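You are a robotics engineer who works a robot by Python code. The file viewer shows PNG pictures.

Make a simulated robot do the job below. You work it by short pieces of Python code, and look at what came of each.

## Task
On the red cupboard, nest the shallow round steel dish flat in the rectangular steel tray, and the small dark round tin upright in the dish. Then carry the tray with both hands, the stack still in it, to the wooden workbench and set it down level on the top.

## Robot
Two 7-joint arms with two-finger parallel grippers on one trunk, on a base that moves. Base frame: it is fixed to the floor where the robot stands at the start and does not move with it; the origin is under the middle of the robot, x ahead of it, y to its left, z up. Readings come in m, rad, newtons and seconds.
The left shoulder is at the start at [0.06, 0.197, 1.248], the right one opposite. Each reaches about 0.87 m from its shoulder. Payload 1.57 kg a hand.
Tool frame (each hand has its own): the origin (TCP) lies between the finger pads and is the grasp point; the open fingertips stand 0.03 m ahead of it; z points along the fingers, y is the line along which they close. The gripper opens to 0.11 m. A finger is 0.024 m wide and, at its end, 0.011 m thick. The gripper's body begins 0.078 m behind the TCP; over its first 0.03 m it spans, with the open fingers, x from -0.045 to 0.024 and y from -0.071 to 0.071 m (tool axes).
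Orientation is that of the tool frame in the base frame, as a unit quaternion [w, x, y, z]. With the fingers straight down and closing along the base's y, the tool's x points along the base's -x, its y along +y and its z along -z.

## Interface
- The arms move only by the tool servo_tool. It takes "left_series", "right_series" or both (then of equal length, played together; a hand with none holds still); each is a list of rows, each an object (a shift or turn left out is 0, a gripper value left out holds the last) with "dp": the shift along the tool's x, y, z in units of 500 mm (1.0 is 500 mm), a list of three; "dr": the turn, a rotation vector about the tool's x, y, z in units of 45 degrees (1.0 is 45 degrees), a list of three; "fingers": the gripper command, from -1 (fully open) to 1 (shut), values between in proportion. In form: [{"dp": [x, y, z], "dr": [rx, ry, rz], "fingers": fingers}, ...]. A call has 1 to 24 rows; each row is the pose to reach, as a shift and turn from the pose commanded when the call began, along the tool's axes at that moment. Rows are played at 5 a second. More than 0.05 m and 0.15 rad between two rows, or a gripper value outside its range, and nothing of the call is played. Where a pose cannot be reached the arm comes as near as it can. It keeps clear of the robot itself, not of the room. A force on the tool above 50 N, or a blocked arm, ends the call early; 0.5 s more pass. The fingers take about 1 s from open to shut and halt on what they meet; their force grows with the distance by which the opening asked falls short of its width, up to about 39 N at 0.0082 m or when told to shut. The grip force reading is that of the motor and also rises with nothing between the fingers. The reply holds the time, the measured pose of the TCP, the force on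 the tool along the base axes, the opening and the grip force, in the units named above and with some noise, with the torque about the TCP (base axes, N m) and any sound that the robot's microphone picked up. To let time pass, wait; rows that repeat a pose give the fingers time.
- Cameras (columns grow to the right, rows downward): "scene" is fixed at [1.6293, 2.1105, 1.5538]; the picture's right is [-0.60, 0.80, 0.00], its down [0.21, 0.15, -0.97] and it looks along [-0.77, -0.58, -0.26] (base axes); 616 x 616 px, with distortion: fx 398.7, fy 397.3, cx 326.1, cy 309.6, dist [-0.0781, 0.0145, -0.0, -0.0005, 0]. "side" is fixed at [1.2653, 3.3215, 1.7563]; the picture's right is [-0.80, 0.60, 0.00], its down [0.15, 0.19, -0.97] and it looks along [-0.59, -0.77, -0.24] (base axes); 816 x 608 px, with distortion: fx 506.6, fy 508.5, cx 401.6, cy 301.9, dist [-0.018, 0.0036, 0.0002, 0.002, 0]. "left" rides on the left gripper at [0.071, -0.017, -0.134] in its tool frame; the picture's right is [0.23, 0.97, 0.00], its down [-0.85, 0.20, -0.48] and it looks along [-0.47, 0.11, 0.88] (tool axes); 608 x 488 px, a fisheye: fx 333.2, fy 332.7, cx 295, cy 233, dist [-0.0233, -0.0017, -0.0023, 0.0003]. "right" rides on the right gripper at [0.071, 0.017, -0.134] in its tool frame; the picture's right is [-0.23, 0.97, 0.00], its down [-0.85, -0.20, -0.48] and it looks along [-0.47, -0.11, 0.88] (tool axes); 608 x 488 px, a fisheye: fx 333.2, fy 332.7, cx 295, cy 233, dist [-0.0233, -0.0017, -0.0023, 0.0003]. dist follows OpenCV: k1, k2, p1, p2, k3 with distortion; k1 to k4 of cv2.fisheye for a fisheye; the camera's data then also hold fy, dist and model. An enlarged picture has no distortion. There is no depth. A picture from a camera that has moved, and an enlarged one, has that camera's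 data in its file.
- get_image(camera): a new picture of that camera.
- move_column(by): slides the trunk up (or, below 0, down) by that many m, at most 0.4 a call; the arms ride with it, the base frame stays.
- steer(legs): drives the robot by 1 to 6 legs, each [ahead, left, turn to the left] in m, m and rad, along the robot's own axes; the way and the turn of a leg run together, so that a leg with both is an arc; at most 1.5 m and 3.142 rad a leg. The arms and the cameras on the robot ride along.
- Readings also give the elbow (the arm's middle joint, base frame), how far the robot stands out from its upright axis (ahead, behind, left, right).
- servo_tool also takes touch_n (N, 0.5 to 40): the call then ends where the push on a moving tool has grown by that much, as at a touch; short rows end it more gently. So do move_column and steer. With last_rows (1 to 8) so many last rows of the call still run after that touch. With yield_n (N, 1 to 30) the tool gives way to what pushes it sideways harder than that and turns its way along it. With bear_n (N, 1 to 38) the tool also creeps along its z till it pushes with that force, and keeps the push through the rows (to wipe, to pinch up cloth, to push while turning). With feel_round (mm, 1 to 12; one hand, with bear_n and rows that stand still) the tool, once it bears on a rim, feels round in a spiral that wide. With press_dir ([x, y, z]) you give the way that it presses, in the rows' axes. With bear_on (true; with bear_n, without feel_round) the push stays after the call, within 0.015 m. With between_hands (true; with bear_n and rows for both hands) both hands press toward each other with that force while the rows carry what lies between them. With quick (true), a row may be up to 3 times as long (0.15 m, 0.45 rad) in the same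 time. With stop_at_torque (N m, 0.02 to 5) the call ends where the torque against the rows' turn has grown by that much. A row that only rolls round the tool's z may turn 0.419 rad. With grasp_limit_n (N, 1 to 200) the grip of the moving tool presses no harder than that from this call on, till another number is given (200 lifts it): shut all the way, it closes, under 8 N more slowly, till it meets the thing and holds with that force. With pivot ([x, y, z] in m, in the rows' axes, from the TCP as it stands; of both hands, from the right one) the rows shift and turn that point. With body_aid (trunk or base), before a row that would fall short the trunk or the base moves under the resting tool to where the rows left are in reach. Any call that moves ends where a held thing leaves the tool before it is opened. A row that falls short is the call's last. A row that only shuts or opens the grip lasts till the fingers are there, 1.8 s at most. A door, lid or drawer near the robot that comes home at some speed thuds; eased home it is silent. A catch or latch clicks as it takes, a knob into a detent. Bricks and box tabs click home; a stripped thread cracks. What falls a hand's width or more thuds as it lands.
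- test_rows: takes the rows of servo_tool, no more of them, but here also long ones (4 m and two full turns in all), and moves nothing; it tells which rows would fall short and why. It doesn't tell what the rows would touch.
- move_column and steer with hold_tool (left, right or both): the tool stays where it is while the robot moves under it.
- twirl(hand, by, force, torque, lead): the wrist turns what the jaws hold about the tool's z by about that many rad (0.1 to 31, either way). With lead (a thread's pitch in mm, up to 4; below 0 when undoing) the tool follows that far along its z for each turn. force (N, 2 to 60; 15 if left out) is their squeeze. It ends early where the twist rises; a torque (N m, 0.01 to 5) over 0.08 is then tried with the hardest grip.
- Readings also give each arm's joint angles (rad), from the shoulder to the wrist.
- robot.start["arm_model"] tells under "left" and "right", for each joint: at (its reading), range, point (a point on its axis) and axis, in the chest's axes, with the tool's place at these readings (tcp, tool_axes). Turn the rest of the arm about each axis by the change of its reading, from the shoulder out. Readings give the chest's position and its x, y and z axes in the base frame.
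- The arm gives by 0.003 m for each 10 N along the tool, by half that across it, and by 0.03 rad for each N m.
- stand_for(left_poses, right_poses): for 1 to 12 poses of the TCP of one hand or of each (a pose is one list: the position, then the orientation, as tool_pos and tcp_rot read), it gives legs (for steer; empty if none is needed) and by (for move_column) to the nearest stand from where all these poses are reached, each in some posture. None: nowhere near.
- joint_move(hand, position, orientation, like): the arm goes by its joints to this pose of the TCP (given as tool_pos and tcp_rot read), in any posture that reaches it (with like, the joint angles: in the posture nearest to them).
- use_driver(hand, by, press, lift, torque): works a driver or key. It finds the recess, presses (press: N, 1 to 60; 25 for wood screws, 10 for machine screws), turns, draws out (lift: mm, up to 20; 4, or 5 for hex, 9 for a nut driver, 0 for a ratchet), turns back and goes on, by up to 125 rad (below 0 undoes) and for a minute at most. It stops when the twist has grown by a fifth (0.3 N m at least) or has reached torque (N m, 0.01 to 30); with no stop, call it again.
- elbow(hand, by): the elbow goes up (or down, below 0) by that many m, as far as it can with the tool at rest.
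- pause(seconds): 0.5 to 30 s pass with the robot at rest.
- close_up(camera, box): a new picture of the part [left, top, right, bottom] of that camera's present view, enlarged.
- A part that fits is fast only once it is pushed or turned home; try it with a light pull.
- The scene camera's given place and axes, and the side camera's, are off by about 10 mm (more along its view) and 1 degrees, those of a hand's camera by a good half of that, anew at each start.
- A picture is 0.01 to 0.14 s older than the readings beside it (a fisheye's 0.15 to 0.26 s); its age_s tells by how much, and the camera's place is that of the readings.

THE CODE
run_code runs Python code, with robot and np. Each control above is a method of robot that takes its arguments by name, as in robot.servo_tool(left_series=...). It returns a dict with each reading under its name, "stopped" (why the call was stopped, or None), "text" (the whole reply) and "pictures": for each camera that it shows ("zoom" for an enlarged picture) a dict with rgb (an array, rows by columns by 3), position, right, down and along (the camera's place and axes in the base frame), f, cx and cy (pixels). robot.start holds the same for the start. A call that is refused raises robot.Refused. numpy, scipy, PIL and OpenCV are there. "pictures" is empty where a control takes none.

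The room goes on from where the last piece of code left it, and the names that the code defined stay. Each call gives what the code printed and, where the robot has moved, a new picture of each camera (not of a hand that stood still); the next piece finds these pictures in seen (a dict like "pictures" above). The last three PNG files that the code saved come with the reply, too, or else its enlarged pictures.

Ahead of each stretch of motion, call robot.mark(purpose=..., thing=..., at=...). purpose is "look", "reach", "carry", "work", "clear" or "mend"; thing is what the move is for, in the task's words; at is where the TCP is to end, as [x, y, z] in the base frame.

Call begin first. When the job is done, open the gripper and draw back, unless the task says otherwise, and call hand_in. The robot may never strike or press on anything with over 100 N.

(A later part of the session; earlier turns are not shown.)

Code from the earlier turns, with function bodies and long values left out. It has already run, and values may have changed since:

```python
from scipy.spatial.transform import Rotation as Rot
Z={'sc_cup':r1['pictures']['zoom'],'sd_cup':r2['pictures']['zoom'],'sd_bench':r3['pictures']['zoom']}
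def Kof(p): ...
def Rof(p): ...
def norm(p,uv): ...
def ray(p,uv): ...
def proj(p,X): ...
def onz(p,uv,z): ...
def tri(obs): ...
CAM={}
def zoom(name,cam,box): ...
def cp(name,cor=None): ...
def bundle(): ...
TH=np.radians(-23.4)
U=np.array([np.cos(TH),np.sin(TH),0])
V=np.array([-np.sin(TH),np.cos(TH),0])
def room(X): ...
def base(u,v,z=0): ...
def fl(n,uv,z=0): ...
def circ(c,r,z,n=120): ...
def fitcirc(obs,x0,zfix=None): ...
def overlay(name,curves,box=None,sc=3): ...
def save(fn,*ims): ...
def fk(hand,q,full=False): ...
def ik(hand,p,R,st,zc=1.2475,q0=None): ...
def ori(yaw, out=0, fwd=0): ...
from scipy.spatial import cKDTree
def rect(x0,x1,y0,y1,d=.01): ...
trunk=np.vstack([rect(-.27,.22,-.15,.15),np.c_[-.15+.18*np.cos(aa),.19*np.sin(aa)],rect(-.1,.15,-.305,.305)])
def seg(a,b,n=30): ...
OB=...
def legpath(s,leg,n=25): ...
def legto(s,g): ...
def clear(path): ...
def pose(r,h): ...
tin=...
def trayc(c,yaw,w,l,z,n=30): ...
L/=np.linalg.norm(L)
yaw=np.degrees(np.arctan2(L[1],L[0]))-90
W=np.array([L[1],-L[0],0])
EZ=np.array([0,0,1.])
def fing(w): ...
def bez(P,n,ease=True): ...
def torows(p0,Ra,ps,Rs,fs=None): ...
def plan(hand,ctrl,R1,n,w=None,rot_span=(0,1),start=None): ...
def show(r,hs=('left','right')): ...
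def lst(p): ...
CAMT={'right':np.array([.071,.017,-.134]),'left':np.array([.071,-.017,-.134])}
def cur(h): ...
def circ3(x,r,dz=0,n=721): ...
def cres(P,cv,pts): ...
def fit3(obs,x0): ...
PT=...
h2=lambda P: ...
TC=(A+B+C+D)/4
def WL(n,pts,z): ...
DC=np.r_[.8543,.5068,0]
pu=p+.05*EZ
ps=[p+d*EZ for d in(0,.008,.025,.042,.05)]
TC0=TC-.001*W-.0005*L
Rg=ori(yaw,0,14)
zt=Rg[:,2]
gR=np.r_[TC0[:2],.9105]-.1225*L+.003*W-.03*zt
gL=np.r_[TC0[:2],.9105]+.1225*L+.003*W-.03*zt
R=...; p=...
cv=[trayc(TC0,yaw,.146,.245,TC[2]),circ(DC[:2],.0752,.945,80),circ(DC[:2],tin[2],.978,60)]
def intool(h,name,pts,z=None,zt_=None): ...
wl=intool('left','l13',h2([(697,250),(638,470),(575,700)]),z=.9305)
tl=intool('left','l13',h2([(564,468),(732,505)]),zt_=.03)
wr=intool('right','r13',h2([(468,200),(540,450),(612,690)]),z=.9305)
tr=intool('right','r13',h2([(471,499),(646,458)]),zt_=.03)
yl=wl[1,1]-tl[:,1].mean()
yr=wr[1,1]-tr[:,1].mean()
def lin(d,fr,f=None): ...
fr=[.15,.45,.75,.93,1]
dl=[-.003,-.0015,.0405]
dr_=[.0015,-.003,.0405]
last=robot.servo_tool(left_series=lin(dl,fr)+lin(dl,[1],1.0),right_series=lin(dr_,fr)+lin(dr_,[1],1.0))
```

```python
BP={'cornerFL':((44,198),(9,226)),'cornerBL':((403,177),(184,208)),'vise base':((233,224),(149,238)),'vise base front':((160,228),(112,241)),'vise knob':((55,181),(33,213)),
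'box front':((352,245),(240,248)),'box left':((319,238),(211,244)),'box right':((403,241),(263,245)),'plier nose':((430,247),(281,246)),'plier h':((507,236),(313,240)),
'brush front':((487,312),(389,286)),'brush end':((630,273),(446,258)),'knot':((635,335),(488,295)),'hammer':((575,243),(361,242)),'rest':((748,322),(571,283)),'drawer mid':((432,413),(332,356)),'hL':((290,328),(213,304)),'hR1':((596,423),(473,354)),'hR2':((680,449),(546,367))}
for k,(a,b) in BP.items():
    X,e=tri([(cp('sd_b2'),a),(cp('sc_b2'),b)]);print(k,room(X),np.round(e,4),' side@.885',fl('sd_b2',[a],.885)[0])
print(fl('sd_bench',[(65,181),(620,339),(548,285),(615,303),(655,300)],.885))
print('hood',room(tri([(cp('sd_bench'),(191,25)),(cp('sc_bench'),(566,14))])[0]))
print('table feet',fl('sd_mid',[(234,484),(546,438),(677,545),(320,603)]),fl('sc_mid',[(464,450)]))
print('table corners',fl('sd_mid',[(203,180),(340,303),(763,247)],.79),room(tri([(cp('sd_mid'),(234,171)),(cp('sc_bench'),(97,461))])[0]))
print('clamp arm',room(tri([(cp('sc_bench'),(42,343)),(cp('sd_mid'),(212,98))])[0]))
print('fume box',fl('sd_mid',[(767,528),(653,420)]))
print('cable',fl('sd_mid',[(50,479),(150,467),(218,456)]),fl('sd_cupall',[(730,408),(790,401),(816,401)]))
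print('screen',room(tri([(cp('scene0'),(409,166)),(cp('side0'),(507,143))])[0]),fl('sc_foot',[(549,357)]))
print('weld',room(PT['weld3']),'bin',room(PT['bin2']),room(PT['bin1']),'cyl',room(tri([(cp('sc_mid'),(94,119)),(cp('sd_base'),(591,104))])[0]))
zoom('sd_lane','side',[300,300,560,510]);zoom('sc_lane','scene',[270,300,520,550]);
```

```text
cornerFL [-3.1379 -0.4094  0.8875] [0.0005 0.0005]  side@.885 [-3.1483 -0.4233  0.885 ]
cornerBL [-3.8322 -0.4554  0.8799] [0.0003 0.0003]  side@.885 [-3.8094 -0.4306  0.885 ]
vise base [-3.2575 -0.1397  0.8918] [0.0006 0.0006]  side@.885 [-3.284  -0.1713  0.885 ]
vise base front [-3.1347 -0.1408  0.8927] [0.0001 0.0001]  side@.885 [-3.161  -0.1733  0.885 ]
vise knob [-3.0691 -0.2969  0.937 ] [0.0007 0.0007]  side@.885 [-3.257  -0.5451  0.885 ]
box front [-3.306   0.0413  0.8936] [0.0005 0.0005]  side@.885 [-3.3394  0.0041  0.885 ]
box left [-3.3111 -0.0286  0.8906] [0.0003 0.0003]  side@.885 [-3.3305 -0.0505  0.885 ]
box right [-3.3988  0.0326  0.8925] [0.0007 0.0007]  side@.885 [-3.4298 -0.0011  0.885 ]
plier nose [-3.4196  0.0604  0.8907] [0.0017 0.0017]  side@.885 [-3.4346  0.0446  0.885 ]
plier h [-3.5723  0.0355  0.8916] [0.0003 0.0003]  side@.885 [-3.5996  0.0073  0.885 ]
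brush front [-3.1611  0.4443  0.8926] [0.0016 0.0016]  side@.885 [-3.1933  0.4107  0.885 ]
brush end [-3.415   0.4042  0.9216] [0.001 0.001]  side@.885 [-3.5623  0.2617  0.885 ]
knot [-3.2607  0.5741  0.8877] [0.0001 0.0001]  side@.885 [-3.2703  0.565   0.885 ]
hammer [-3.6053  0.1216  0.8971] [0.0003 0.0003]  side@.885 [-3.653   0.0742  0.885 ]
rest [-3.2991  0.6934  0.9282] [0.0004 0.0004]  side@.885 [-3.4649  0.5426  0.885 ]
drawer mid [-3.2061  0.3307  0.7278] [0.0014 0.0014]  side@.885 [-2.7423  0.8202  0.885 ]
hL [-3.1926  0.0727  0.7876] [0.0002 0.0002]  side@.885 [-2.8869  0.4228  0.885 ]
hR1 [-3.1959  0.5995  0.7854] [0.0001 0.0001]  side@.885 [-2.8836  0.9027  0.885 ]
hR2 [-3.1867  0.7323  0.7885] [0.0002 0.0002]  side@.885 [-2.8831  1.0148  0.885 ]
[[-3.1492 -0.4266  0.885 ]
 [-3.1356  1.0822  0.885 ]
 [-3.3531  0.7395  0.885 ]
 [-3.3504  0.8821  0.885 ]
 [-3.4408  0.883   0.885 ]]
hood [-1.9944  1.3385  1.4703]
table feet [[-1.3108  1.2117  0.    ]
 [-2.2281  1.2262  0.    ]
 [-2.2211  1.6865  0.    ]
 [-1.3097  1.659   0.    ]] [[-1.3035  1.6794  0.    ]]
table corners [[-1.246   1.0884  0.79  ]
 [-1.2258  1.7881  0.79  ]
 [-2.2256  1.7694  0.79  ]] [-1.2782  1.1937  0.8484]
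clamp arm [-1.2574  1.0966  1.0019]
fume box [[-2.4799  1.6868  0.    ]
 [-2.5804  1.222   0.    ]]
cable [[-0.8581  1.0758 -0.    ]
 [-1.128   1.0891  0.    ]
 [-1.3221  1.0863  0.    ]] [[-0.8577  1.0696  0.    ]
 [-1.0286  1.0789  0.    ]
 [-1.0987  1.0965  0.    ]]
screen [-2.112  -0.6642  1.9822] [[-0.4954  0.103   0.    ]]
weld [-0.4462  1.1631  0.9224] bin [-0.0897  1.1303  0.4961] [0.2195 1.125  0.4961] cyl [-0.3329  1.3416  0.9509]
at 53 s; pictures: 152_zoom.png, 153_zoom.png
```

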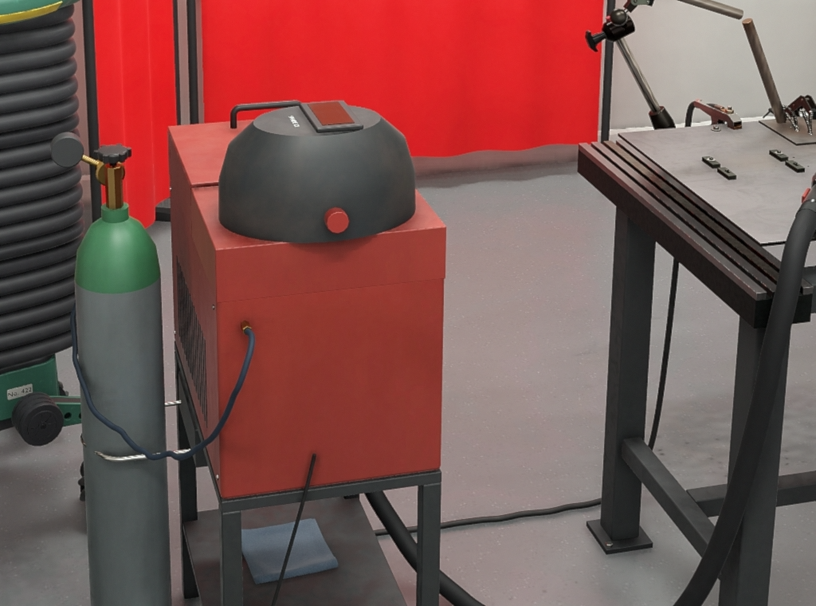

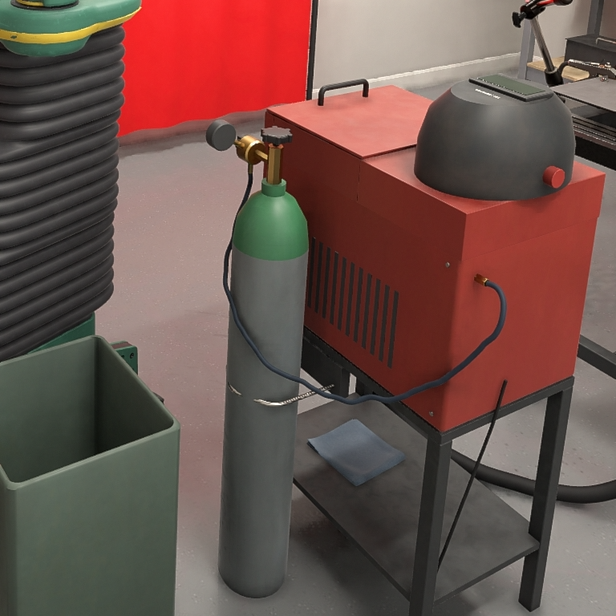

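```python
def rigid(c0,cs_,rvs,f=None):
    o={}
    for h in('left','right'):
        p,R=cur(h);Rs=[Rot.from_rotvec(rv).as_matrix() for rv in rvs]
        o[h+'_series']=torows(p,R,[c+Q@(p-c0) for c,Q in zip(cs_,Rs)],[Q@R for Q in Rs],None if f is None else [f]*len(cs_))
    return o
def mid(): return (cur('left')[0]+cur('right')[0])/2
c0=mid();grab={h:cur(h) for h in('left','right')};print(c0)
robot.mark(purpose='carry',thing='rectangular steel tray',at=lst(base(-3.265,.345,.93)))
cs_,f=bez([c0,c0+.06*EZ,c0+.08*EZ-.02*U+.006*V],11)
last=robot.servo_tool(**rigid(c0,cs_,[np.zeros(3)]*11,1.0));show(last);print(mid())
zoom('r15','right',[130,30,500,400]);zoom('sc15','scene',[75,255,200,380]);zoom('l15','left',[90,30,460,400])
save('a.png',Z['l15']['rgb'],Z['r15']['rgb'],Z['sc15']['rgb'])
```

```text
[0.8509 0.503  0.9407]
stopped: None clock 55.3 base [0.2444, 0.7104, -0.109] chest [0.2458, 0.7087, 1.2466]
left tool_pos=[0.7876, 0.6282, 1.0195] tcp_rot=[0.118, -0.199, 0.972, 0.027] contact_force=[-3.5, -0.8, -4.6] torque=[0.03, 0.03, -0.19] grip_width=0.0023 gripper_force=39.0 joint angles=[-0.438, 0.801, 0.112, 1.506, -0.431, 0.757, 1.332] elbow=[0.5288, 0.7666, 1.4378]
right tool_pos=[0.8859, 0.4023, 1.0207] tcp_rot=[0.119, -0.198, 0.973, 0.025] contact_force=[2.7, -0.6, -3.2] torque=[-0.02, 0.04, -0.24] grip_width=0.0026 gripper_force=39.2 joint angles=[0.222, 0.995, 0.194, 1.127, -0.019, 0.833, -0.637] elbow=[0.5447, 0.4236, 1.3892]
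{"left joints allow a turn about the tool's z of": [4.712, -0.349], "right joints allow a turn about the tool's z of": [4.189, -2.793]}
[0.8367 0.5155 1.0198]
at 55 s; pictures: scene, right, left, side, a.png
```

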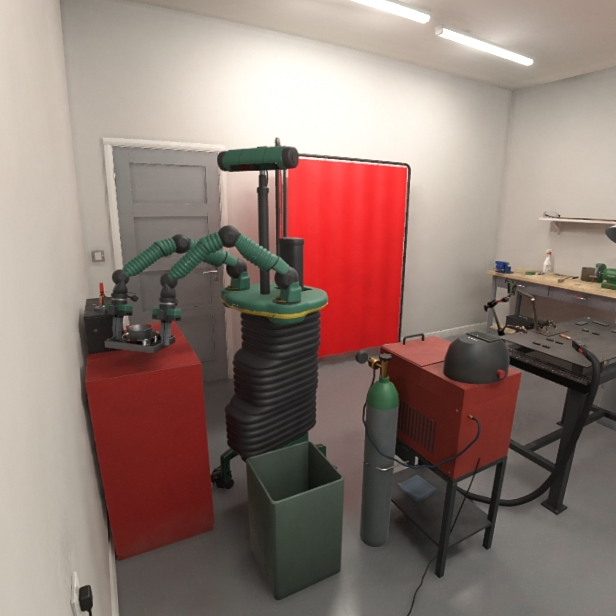

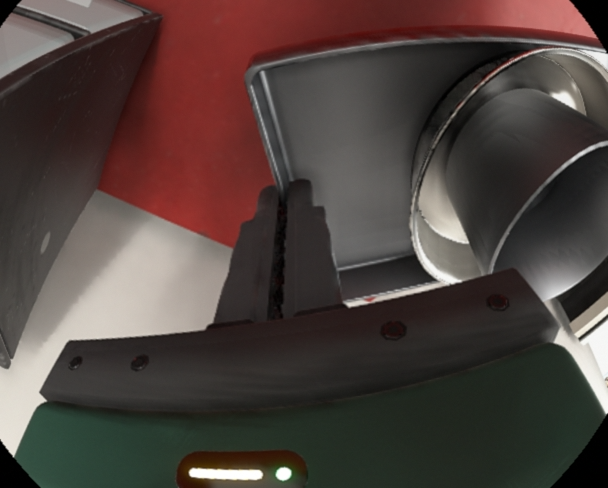

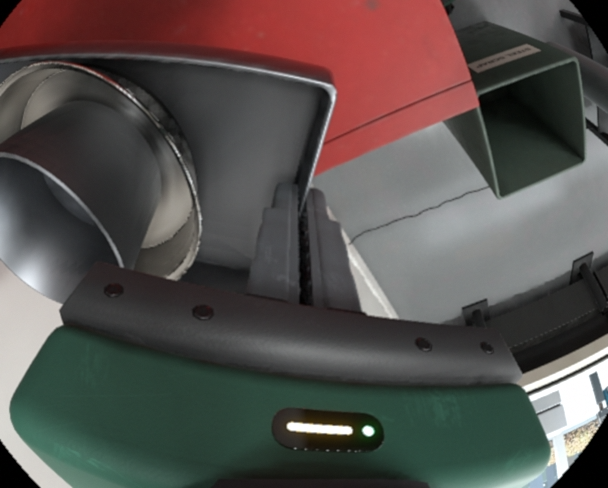

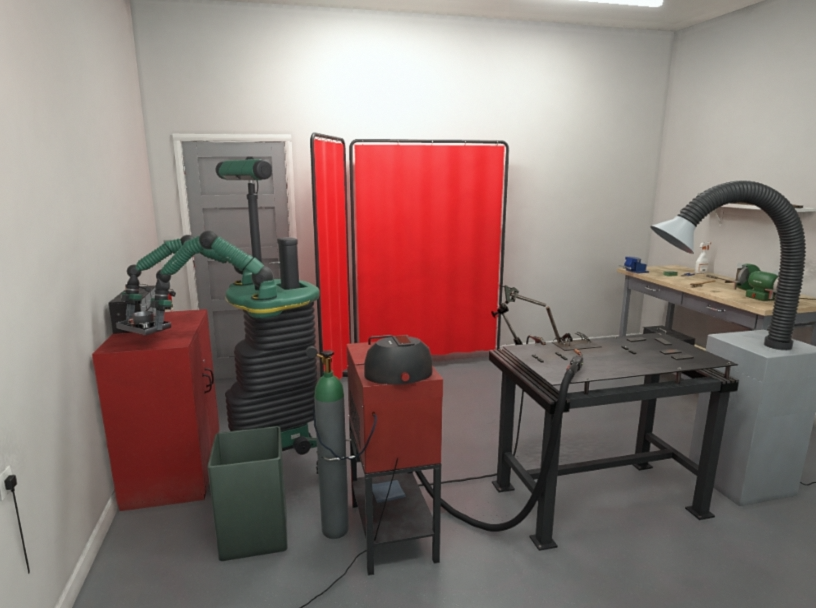

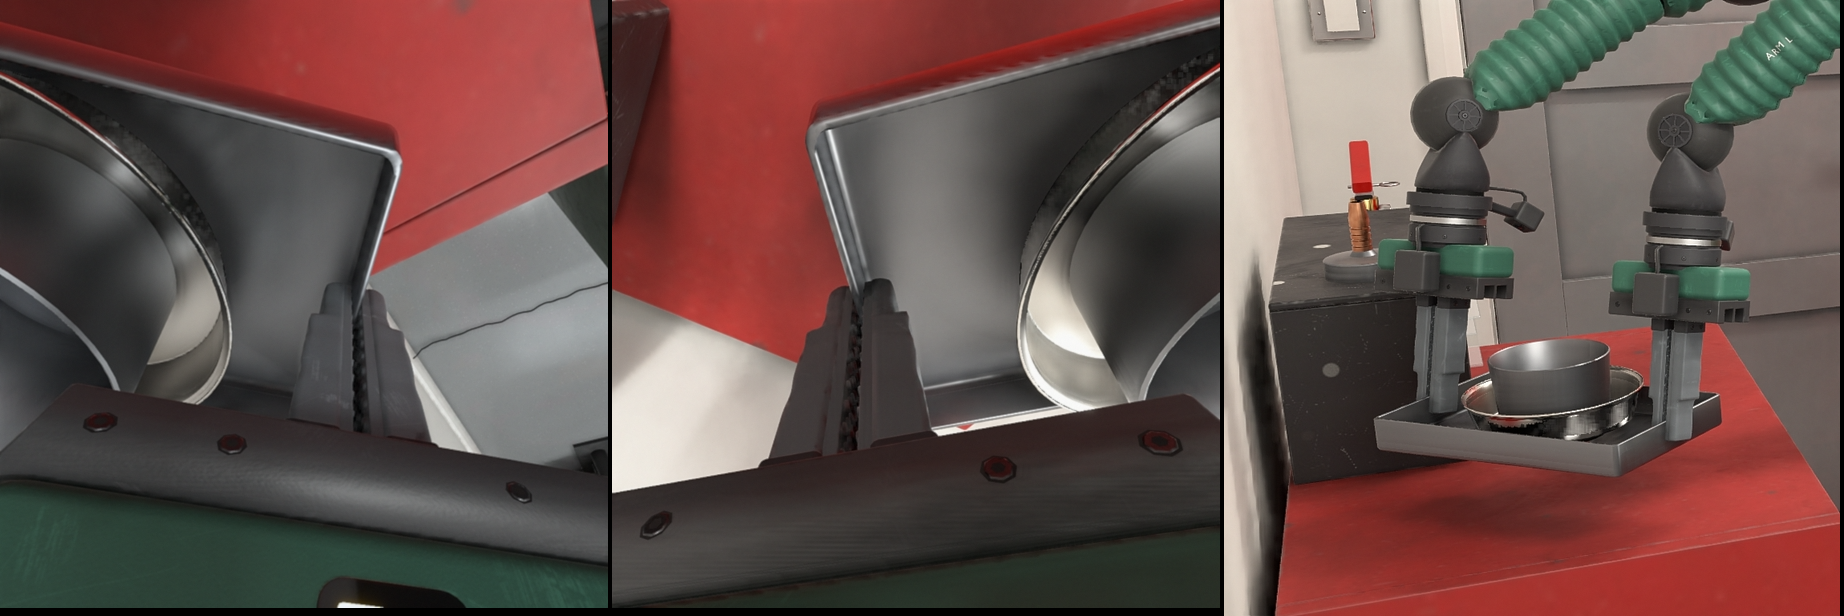

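```python
x,y,hd=last['robot x, y, heading'];c0=mid();d=cur('left')[0]-cur('right')[0];ty=np.arctan2(d[1],d[0])-np.pi/2
c1=np.array([x+.48*np.cos(hd),y+.48*np.sin(hd),c0[2]+.005]);cs_,f=bez([c0,c1],17)
ser=rigid(c0,cs_,[EZ*(hd-ty)*t for t in f],1.0);print(np.degrees(hd-ty))
t=robot.test_rows(**ser)['text'];print(t)
if 'every row is in reach' in t and 'short' not in t:
    last=robot.servo_tool(**ser);show(last);print(mid(),c1,last['stands out'])
    zoom('r16','right',[130,30,500,400]);zoom('sc16','scene',[115,255,240,380]);zoom('l16','left',[90,30,460,400])
    save('a.png',Z['l16']['rgb'],Z['r16']['rgb'],Z['sc16']['rgb'])
```

```text
-29.517658041487497
every row is in reach
stopped: None clock 59.1 base [0.2444, 0.7104, -0.109] chest [0.246, 0.7112, 1.2457]
left tool_pos=[0.7328, 0.7819, 1.0253] tcp_rot=[0.121, 0.056, 0.991, -0.005] contact_force=[-2.7, -2.8, -3.5] torque=[0.09, -0.01, -0.15] grip_width=0.0023 gripper_force=39.4 joint angles=[0.023, 0.485, 0.262, 2.115, -0.517, 0.354, 0.661] elbow=[0.4985, 0.8753, 1.5068]
right tool_pos=[0.7065, 0.5361, 1.0246] tcp_rot=[0.122, 0.054, 0.991, -0.002] contact_force=[3.1, 2.0, -4.0] torque=[0.0, 0.02, -0.39] grip_width=0.0026 gripper_force=38.5 joint angles=[-0.297, 0.475, -0.113, 2.119, 0.037, 0.305, 0.168] elbow=[0.4529, 0.5371, 1.5077]
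{"left joints allow a turn about the tool's z of": [4.189, -2.793], "right joints allow a turn about the tool's z of": [1.222, -4.189]}
[0.7201 0.6591 1.0252] [0.7216 0.6582 1.0248] [0.505, 0.33, 0.304, 0.308]
at 59 s; pictures: scene, right, left, side, a.png
```

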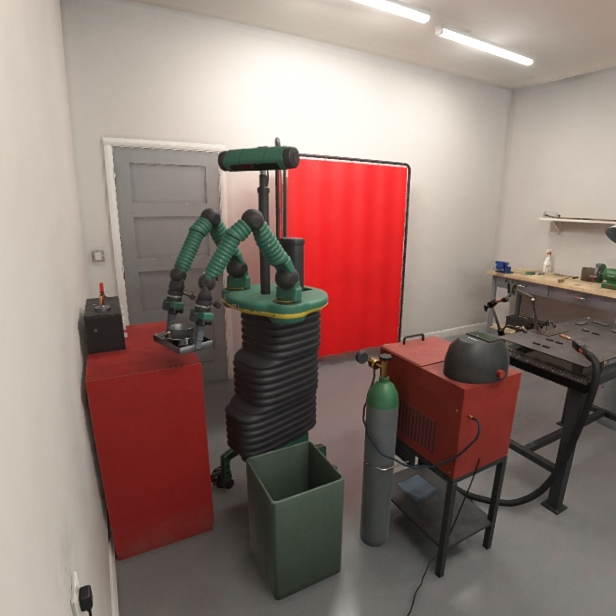

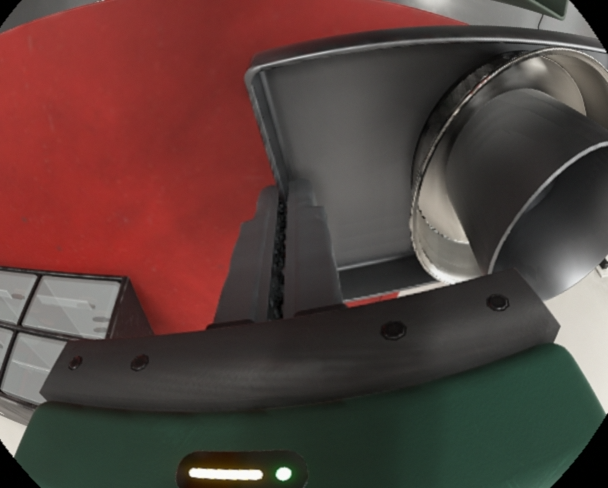

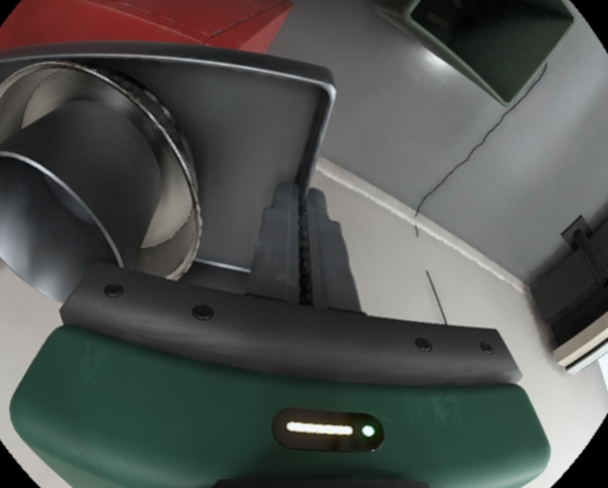

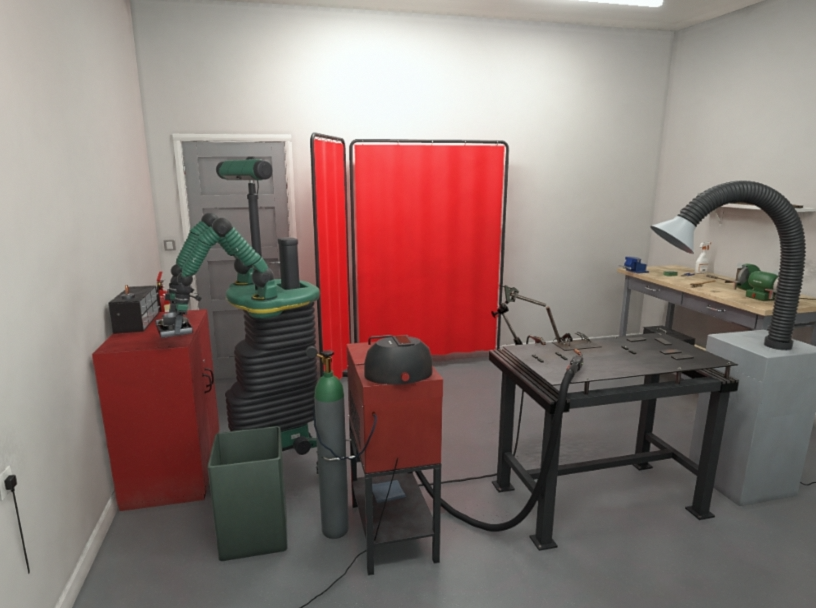

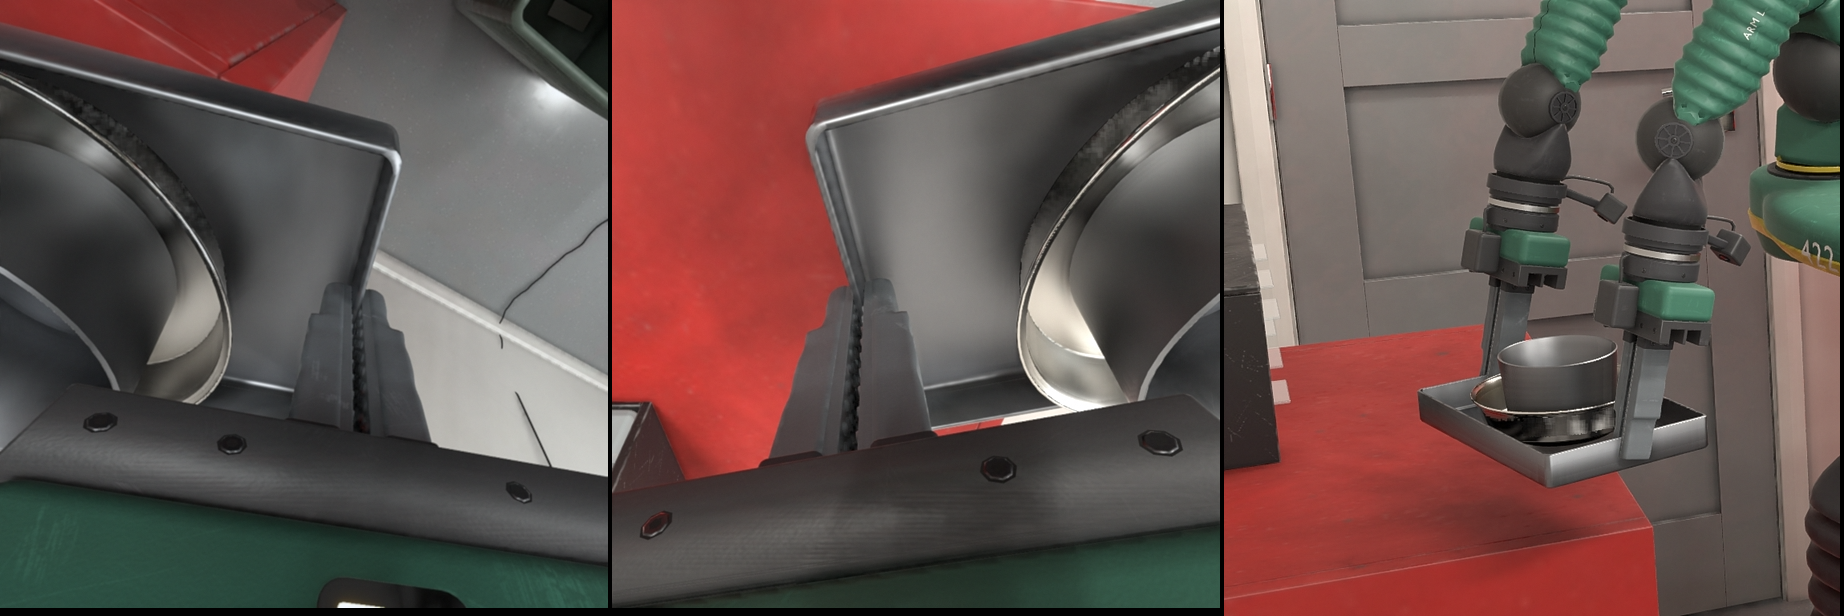

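```python
OB.update({'table':(rect(-2.29,-1.22,1.07,1.79),0,'wt'),'screen2':(seg((-.72,-.65),(-2.12,-.665),100),.03,'wt'),'feet2':(np.array([[-.756,-.55],[-2.11,-.55]]),.02,'w'),'bench':(rect(-3.83,-3.14,-.43,1.08),0,'w'),'cable':(seg((-.5,1.04),(-1.33,1.07),60),.02,'w')})
KD={k:cKDTree(v[0]) for k,v in OB.items()}
trunk0=trunk;trunk=np.vstack([trunk0,rect(.2,.565,-.2,.2)])
def rpose(): x,y,hd=last['robot x, y, heading'];return np.r_[room([x,y,0])[:2],hd-TH]
s=rpose();l1=[-1.5,0.,0.];p1=legpath(s,l1,50);m=p1[-1];g2=np.array([-1.68,.23,np.pi]);l2=legto(m,g2);p2=legpath(m,l2,40)
print(s,m,l2);c1_=clear(p1[5:]);c2_=clear(p2);print(c1_,c2_,sep='\n')
if min(c2_.values())>.12 and min(v for k,v in c1_.items() if k not in('cup','handle','bin'))>.1:
    last=robot.steer(legs=[l1,l2]);show(last);print(rpose())
    zoom('r17','right',[130,30,500,400]);zoom('l17','left',[90,30,460,400]);save('a.png',Z['l17']['rgb'],Z['r17']['rgb'])
```

```text
[-0.0578  0.749   0.2994] [-1.4911  0.3066  0.2994] [-0.06837366300872819, 0.28486170778098163, 2.84218560862312]
{'cup': 0.002, 'handle': 0.047, 'bin': 0.076, 'post': 0.258, 'foot': 0.252, 'cyl': 0.265, 'welder': 0.198, 'table': 0.344, 'screen2': 0.614, 'feet2': 0.663, 'bench': 1.303, 'cable': 0.148}
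{'cup': 1.228, 'handle': 1.203, 'bin': 1.021, 'post': 0.533, 'foot': 0.635, 'cyl': 0.874, 'welder': 0.499, 'table': 0.114, 'screen2': 0.554, 'feet2': 0.538, 'bench': 1.091, 'cable': 0.364}
at 59 s; pictures: none, as the robot has not moved
```

```python
l1=[-1.495,-.085,0.];p1=legpath(s,l1,50);m=p1[-1];g2=np.array([-1.66,.22,np.pi]);l2=legto(m,g2);p2=legpath(m,l2,40)
print(s,m,l2);c1_=clear(p1[5:]);c2_=clear(p2);print(c1_,c2_,sep='\n')
if min(c2_.values())>.12 and min(v for k,v in c1_.items() if k not in('cup','handle','bin'))>.1:
    robot.mark(purpose='carry',thing='rectangular steel tray',at=lst(base(-3.265,.345,.93)))
    last=robot.steer(legs=[l1,l2]);show(last);print(rpose())
    zoom('r17','right',[130,30,500,400]);zoom('l17','left',[90,30,460,400]);save('a.png',Z['l17']['rgb'],Z['r17']['rgb'])
```

```text
[-0.0578  0.749   0.2994] [-1.4613  0.2269  0.2994] [0.03284964120677937, 0.28390820892617397, 2.84218560862312]
{'cup': 0.002, 'handle': 0.031, 'bin': 0.084, 'post': 0.219, 'foot': 0.201, 'cyl': 0.273, 'welder': 0.207, 'table': 0.396, 'screen2': 0.534, 'feet2': 0.621, 'bench': 1.333, 'cable': 0.157}
{'cup': 1.198, 'handle': 1.18, 'bin': 1.027, 'post': 0.473, 'foot': 0.591, 'cyl': 0.894, 'welder': 0.526, 'table': 0.164, 'screen2': 0.523, 'feet2': 0.534, 'bench': 1.13, 'cable': 0.41}
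stopped: None clock 73.3 base [-1.4268, 0.8573, 2.751] chest [-1.431, 0.8583, 1.2473]
left tool_pos=[-1.9194, 0.9242, 1.0256] tcp_rot=[-0.02, 0.974, -0.19, -0.119] contact_force=[2.4, 2.3, -4.0] torque=[-0.06, 0.04, -0.12] grip_width=0.0023 gripper_force=39.3 joint angles=[0.019, 0.485, 0.258, 2.117, -0.518, 0.356, 0.667] elbow=[-1.7188, 0.7698, 1.5066]
right tool_pos=[-1.827, 1.1523, 1.0251] tcp_rot=[-0.018, 0.974, -0.19, -0.121] contact_force=[-3.2, -1.7, -3.1] torque=[-0.08, -0.04, -0.34] grip_width=0.0026 gripper_force=39.3 joint angles=[-0.293, 0.475, -0.11, 2.117, 0.038, 0.305, 0.164] elbow=[-1.5798, 1.0824, 1.5075]
{'cut short': 'leg 2'}
[-1.6499  0.2201  3.1594]
at 73 s; pictures: scene, right, left, side, a.png
```

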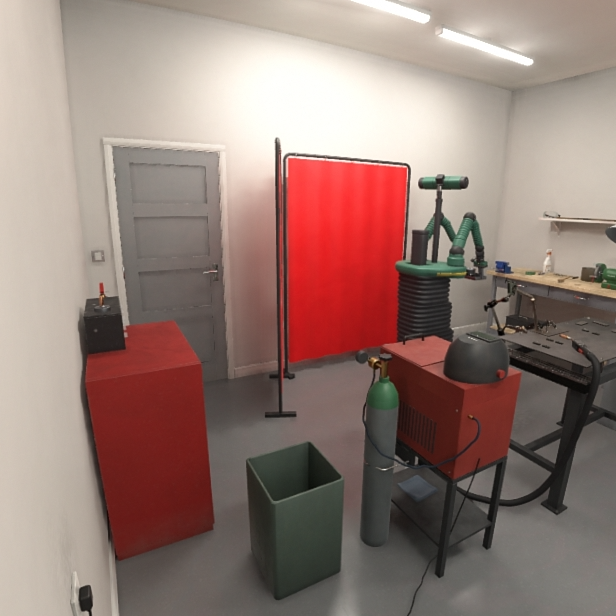

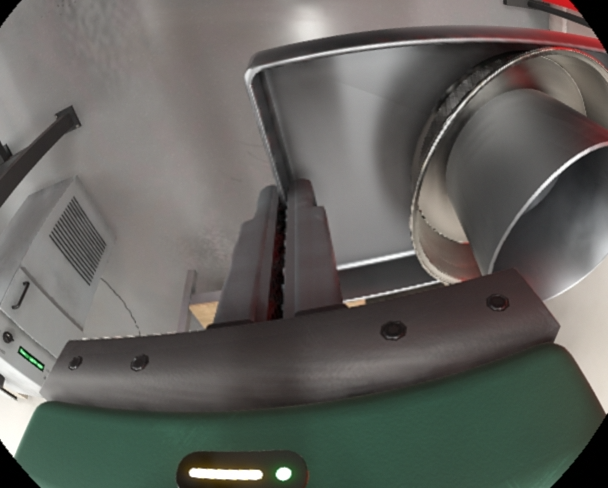

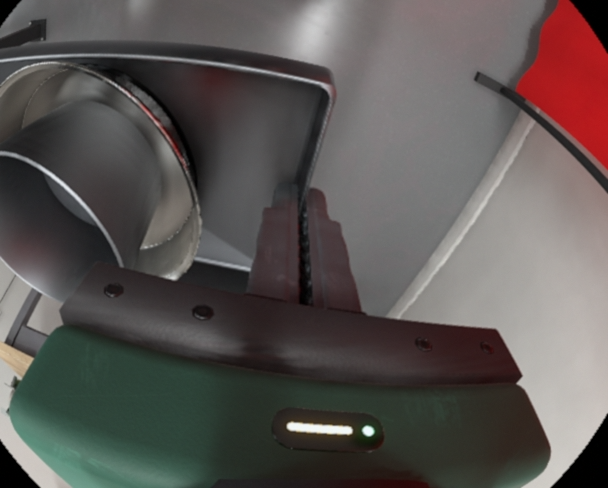

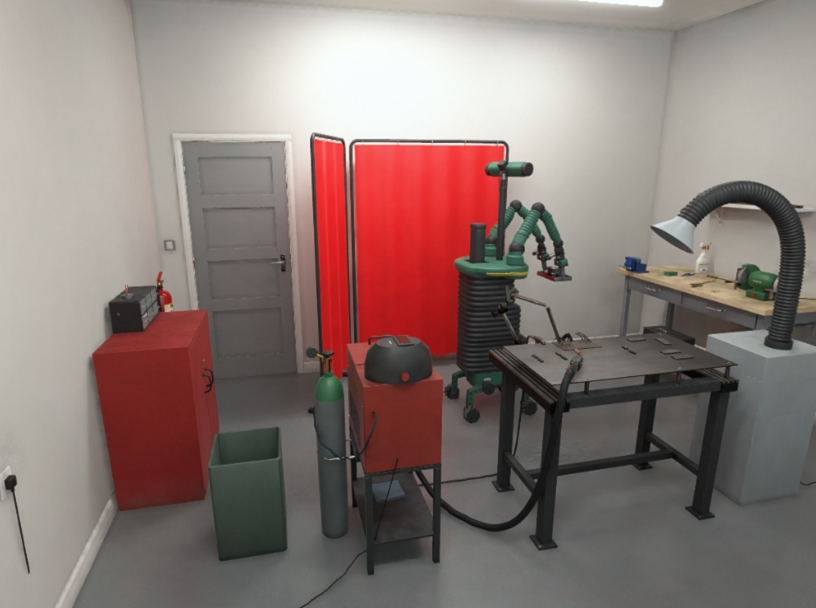

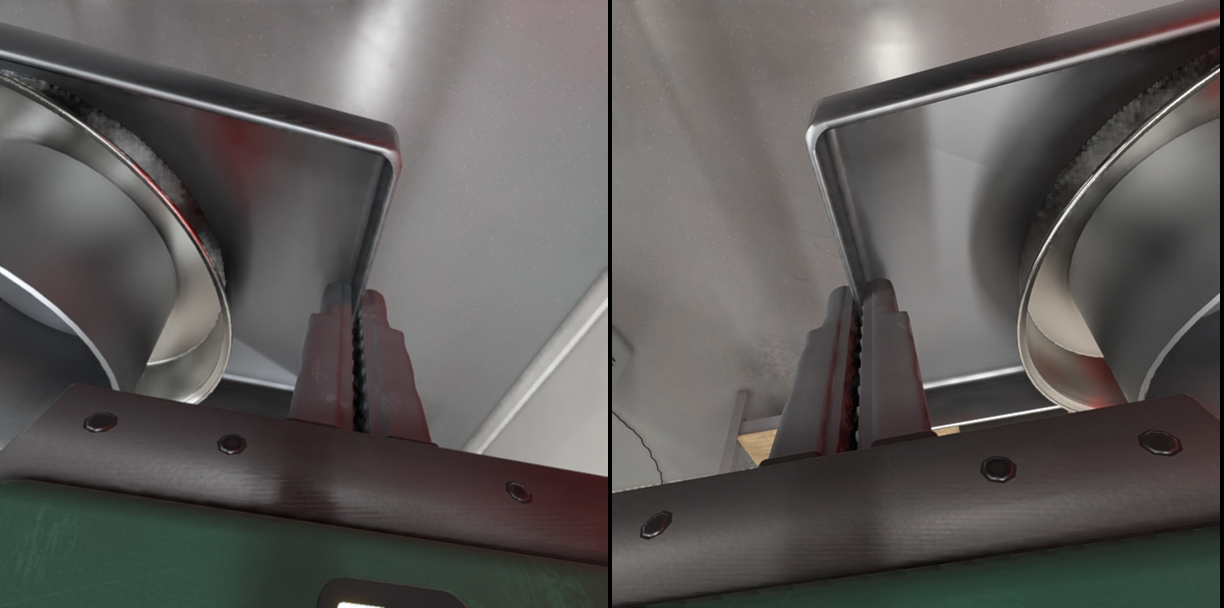

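```python
print(last['text'])
def traynow():
    pl,Rl=cur('left');pr,Rr=cur('right')
    Q=Rot.from_matrix([Rl@grab['left'][1].T,Rr@grab['right'][1].T]).mean().as_matrix()
    cg=(grab['left'][0]+grab['right'][0])/2;c=(pl+pr)/2
    return (lambda X:(X-cg)@Q.T+c),Q
T,Q=traynow();print(room(T(TC0)),np.degrees(np.arccos(Q[2,2])))
zoom('sd18','side',[490,215,626,317]);zoom('sc18','scene',[420,205,525,310])
cvt=[T(trayc(TC0,yaw,.146,.247,TC[2],12))]
save('a.png',overlay('sd18',cvt,sc=3),overlay('sc18',cvt,sc=3))
zoom('sd18b','side',[500,240,740,420]);save('b.png',Z['sd18b']['rgb'])
```

```text
clock: 73.3
left_tool_pos: [-1.9194, 0.9242, 1.0256]
left_tcp_rot: [-0.02, 0.974, -0.19, -0.119]
left_contact_force: [2.4, 2.3, -4.0]
left_torque: [-0.06, 0.04, -0.12]
left_grip_width: 0.0023
left_gripper_force: 39.3
left_joint angles: [0.019, 0.485, 0.258, 2.117, -0.518, 0.356, 0.667]
left_elbow: [-1.7188, 0.7698, 1.5066]
right_tool_pos: [-1.827, 1.1523, 1.0251]
right_tcp_rot: [-0.018, 0.974, -0.19, -0.121]
right_contact_force: [-3.2, -1.7, -3.1]
right_torque: [-0.08, -0.04, -0.34]
right_grip_width: 0.0026
right_gripper_force: 39.3
right_joint angles: [-0.293, 0.475, -0.11, 2.117, 0.038, 0.305, 0.164]
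right_elbow: [-1.5798, 1.0824, 1.5075]
trunk travel left (down, up): [-0.743, 0.247]
robot x, y, heading: [-1.4268, 0.8573, 2.751]
stands out: [0.505, 0.329, 0.297, 0.304]
chest position: [-1.431, 0.8583, 1.2473]
chest axes: [[-0.9255, 0.3787, -0.0032], [-0.3787, -0.9255, 0.0], [-0.003, 0.0012, 1.0]]
cut short: leg 2
[-2.1353  0.2073  1.0151] 0.3330407268817764
at 73 s; pictures: a.png, b.png
```

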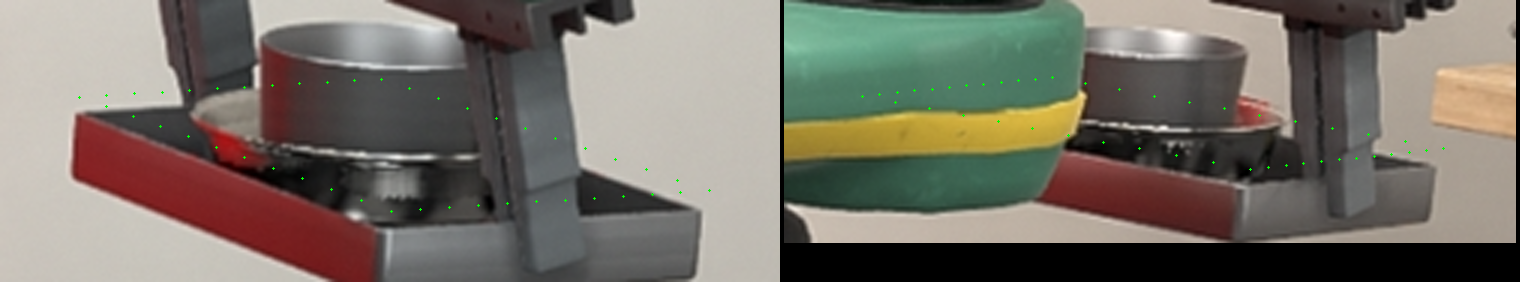

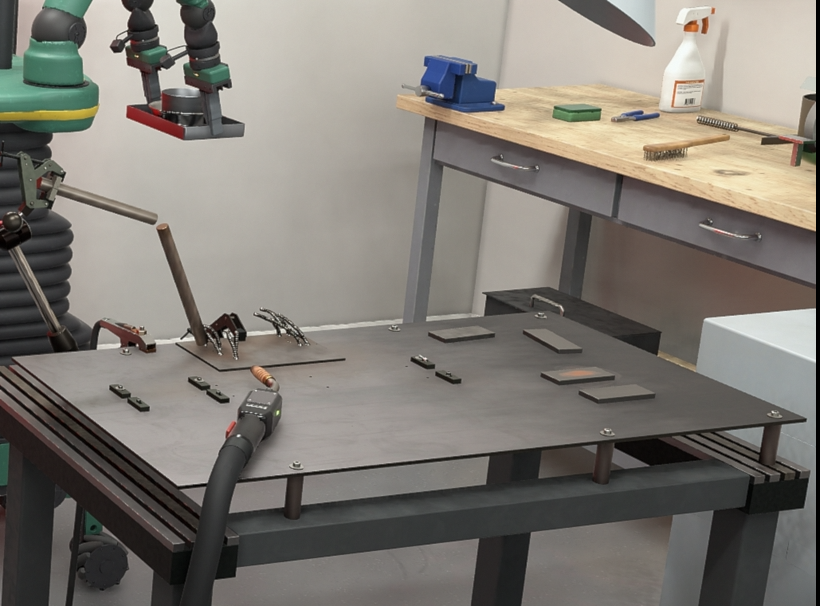

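```python
s=rpose();g3=np.array([-2.77,.225,np.pi]);l3=legto(s,g3);print(l3,clear(legpath(s,l3,40)))
robot.mark(purpose='carry',thing='rectangular steel tray',at=lst(base(-3.275,.347,.94)))
last=robot.steer(legs=[l3]);show(last);print(rpose())
T,Q=traynow();print(room(T(TC0)),np.degrees(np.arccos(Q[2,2])))
zoom('sd19','side',[610,215,746,317]);zoom('sc19','scene',[490,205,605,320])
save('a.png',Z['sd19']['rgb'],Z['sc19']['rgb'])
```

```text
[1.1199999066413802, -0.014836148976293042, -0.01781439137687979] {'cup': 1.656, 'handle': 1.636, 'bin': 1.429, 'post': 0.834, 'foot': 0.844, 'cyl': 1.276, 'welder': 0.902, 'table': 0.543, 'screen2': 0.544, 'feet2': 0.505, 'bench': 0.082, 'cable': 0.586}
stopped: None clock 78.8 base [-2.4467, 1.2897, 2.748] chest [-2.454, 1.294, 1.2459]
left tool_pos=[-2.9395, 1.3606, 1.0248] tcp_rot=[-0.019, 0.974, -0.193, -0.117] contact_force=[1.2, 1.1, -5.2] torque=[-0.07, 0.05, -0.01] grip_width=0.0023 gripper_force=39.3 joint angles=[0.019, 0.483, 0.258, 2.117, -0.517, 0.358, 0.667] elbow=[-2.7369, 1.2032, 1.5082]
right tool_pos=[-2.8467, 1.5886, 1.0244] tcp_rot=[-0.019, 0.974, -0.191, -0.119] contact_force=[-2.6, -0.2, -4.8] torque=[-0.05, -0.1, -0.35] grip_width=0.0026 gripper_force=39.3 joint angles=[-0.293, 0.473, -0.11, 2.119, 0.037, 0.307, 0.162] elbow=[-2.5992, 1.5184, 1.5066]
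[-2.7577  0.2119  3.1564]
[-3.245   0.2028  1.0138] 0.4148700947616394
at 79 s; pictures: scene, right, left, side, a.png
```

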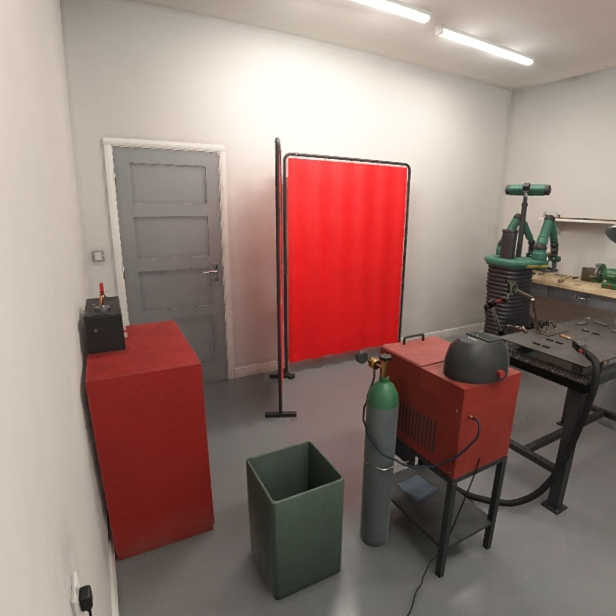

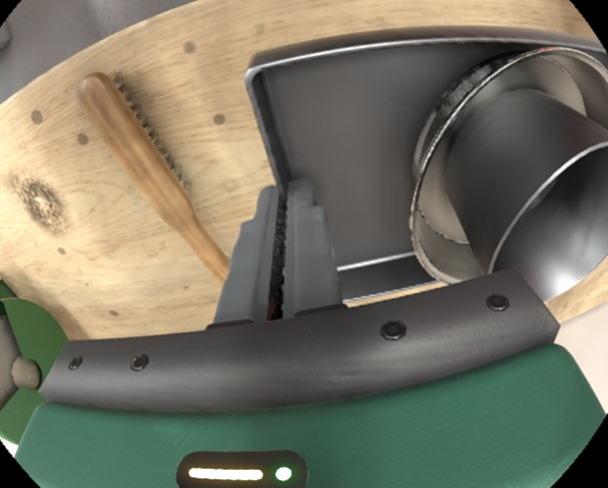

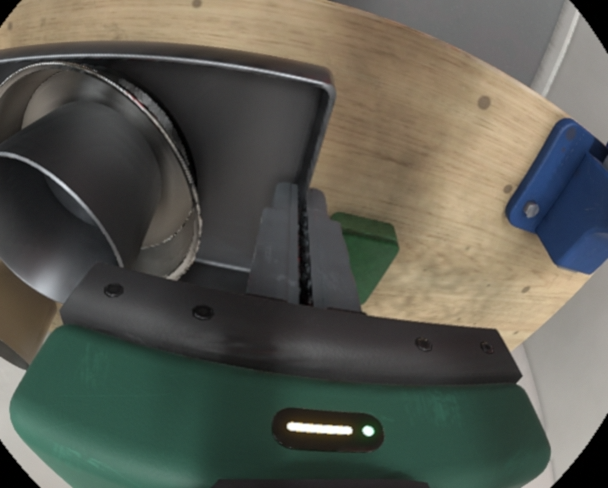

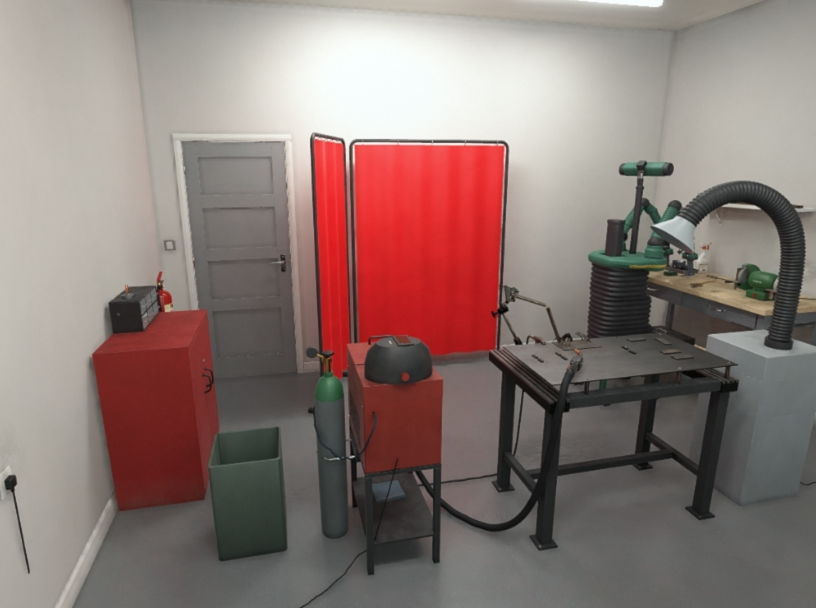

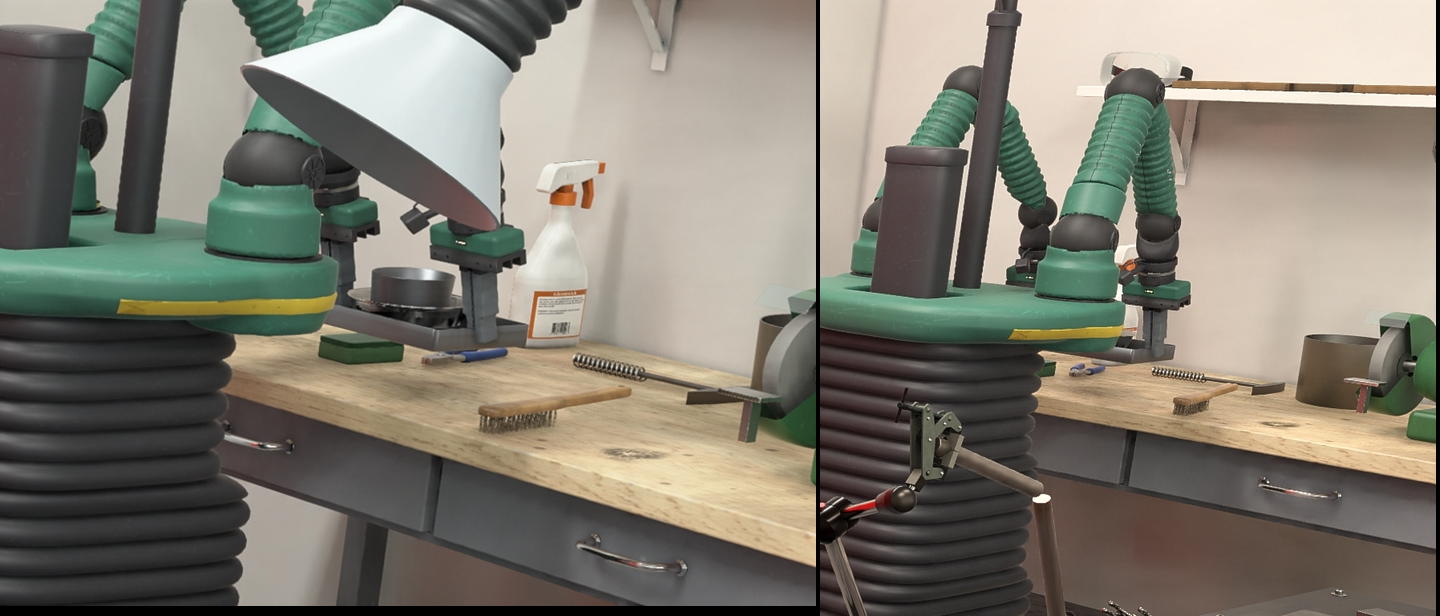

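```python
for c in seen: Z[c+'19']=seen[c];CAM[c+'19']=c
print('edge R',fl('right19',[(0,104),(60,63),(130,26),(195,0)],.9));print('edge L',fl('left19',[(335,1),(440,39),(535,92)],.9))
print('brush',fl('right19',[(117,75),(185,185)],.9),fl('right19',[(108,76),(192,208),(230,262)],.935))
print('box',fl('left19',[(340,212),(392,224)],.9),fl('left19',[(399,247),(362,303)],.93))
print('knot',fl('right19',[(40,203)],.9),room(tri([(cp('right19'),(40,203)),(cp('sd19'),(635,454)),(cp('sc19'),(1277-820,424))])[0]))
print('tray',room(T(trayc(TC0,yaw,.149,.25,TC[2],2)))[::2])
```

```text
edge R [[-3.1386  0.5631  0.9   ]
 [-3.1391  0.4789  0.9   ]
 [-3.1389  0.4114  0.9   ]
 [-3.1384  0.362   0.9   ]]
edge L [[-3.1372  0.0864  0.9   ]
 [-3.1377  0.0075  0.9   ]
 [-3.1389 -0.0917  0.9   ]]
brush [[-3.1704  0.4348  0.9   ]
 [-3.2796  0.4183  0.9   ]] [[-3.1648  0.4226  0.935 ]
 [-3.2805  0.4052  0.935 ]
 [-3.3446  0.396   0.935 ]]
box [[-3.311   0.0303  0.9   ]
 [-3.3109 -0.0226  0.9   ]] [[-3.3117 -0.0246  0.93  ]
 [-3.3994 -0.0234  0.93  ]]
knot [[-3.2508  0.5833  0.9   ]] [-3.2498  0.583   0.8929]
tray [[-3.1678  0.0795  1.0148]
 [-3.3168  0.0762  1.0141]
 [-3.3222  0.3262  1.0127]
 [-3.1733  0.3294  1.0135]]
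at 79 s; pictures: none, as the robot has not moved
```

```python
c0=mid();d=-.031*U+.016*V
robot.mark(purpose='carry',thing='rectangular steel tray',at=lst(cur('right')[0]+d-.083*EZ))
cs_,f=bez([c0,c0+d-.015*EZ,c0+d-.068*EZ],9)
last=robot.servo_tool(**rigid(c0,cs_,[np.zeros(3)]*9,1.0));show(last)
if last['stopped'] is None and last['left_contact_force'][2]+last['right_contact_force'][2]<-4:
    c0=mid();dz=np.r_[.004,.008,.0105,np.arange(.012,.034,.0015)]
    last=robot.servo_tool(**rigid(c0,[c0-EZ*z for z in dz],[np.zeros(3)]*len(dz),1.0),touch_n=5);show(last)
T,Q=traynow();print(room(T(TC0)),np.degrees(np.arccos(Q[2,2])))
zoom('sd20','side',[610,215,746,317]);zoom('sc20','scene',[495,215,600,320])
save('a.png',Z['sd20']['rgb'],Z['sc20']['rgb'])
```

```text
stopped: None clock 81.0 base [-2.4464, 1.2896, 2.748] chest [-2.4524, 1.2941, 1.2465]
left tool_pos=[-2.9602, 1.3866, 0.9573] tcp_rot=[-0.019, 0.974, -0.191, -0.118] contact_force=[2.2, 0.8, -3.5] torque=[-0.05, 0.07, 0.06] grip_width=0.0023 gripper_force=39.1 joint angles=[-0.129, 0.723, 0.12, 1.969, -0.578, 0.257, 0.761] elbow=[-2.778, 1.251, 1.4581]
right tool_pos=[-2.8667, 1.6166, 0.9565] tcp_rot=[-0.019, 0.974, -0.19, -0.12] contact_force=[-2.3, -1.1, -3.0] torque=[-0.06, -0.09, -0.34] grip_width=0.0026 gripper_force=39.2 joint angles=[-0.188, 0.712, -0.054, 1.991, 0.054, 0.192, 0.091] elbow=[-2.6542, 1.5453, 1.4597]
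{"left joints allow a turn about the tool's z of": [4.189, -2.793], "right joints allow a turn about the tool's z of": [2.269, -4.189]}
stopped: stopped in row 9 (right hand): the force on the tool changed by as much as was asked; the commanded pose now lies on the row's line, as far along as the tool got clock 83.3 base [-2.4463, 1.2895, 2.748] chest [-2.4521, 1.294, 1.2464]
left tool_pos=[-2.9602, 1.3885, 0.9412] tcp_rot=[-0.02, 0.974, -0.191, -0.119] contact_force=[0.7, 1.0, -4.7] torque=[-0.04, -0.09, 0.12] grip_width=0.0023 gripper_force=38.9 joint angles=[-0.155, 0.764, 0.091, 1.955, -0.583, 0.222, 0.775] elbow=[-2.7815, 1.2636, 1.4455]
right tool_pos=[-2.8694, 1.6181, 0.9426] tcp_rot=[-0.019, 0.974, -0.189, -0.121] contact_force=[0.5, -1.1, -3.4] torque=[0.04, 0.06, -0.22] grip_width=0.0026 gripper_force=38.9 joint angles=[-0.183, 0.754, -0.052, 1.977, 0.054, 0.162, 0.089] elbow=[-2.6593, 1.5506, 1.4488]
{"left joints allow a turn about the tool's z of": [4.363, -2.967], "right joints allow a turn about the tool's z of": [2.443, -4.189], 'stopped in row 9 (right hand)': "the force on the tool changed by as much as was asked; the commanded pose now lies on the row's line, as far along as the tool got"}
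[-3.2761  0.2203  0.931 ] 0.2763590422361212
at 83 s; pictures: scene, right, left, side, a.png
```

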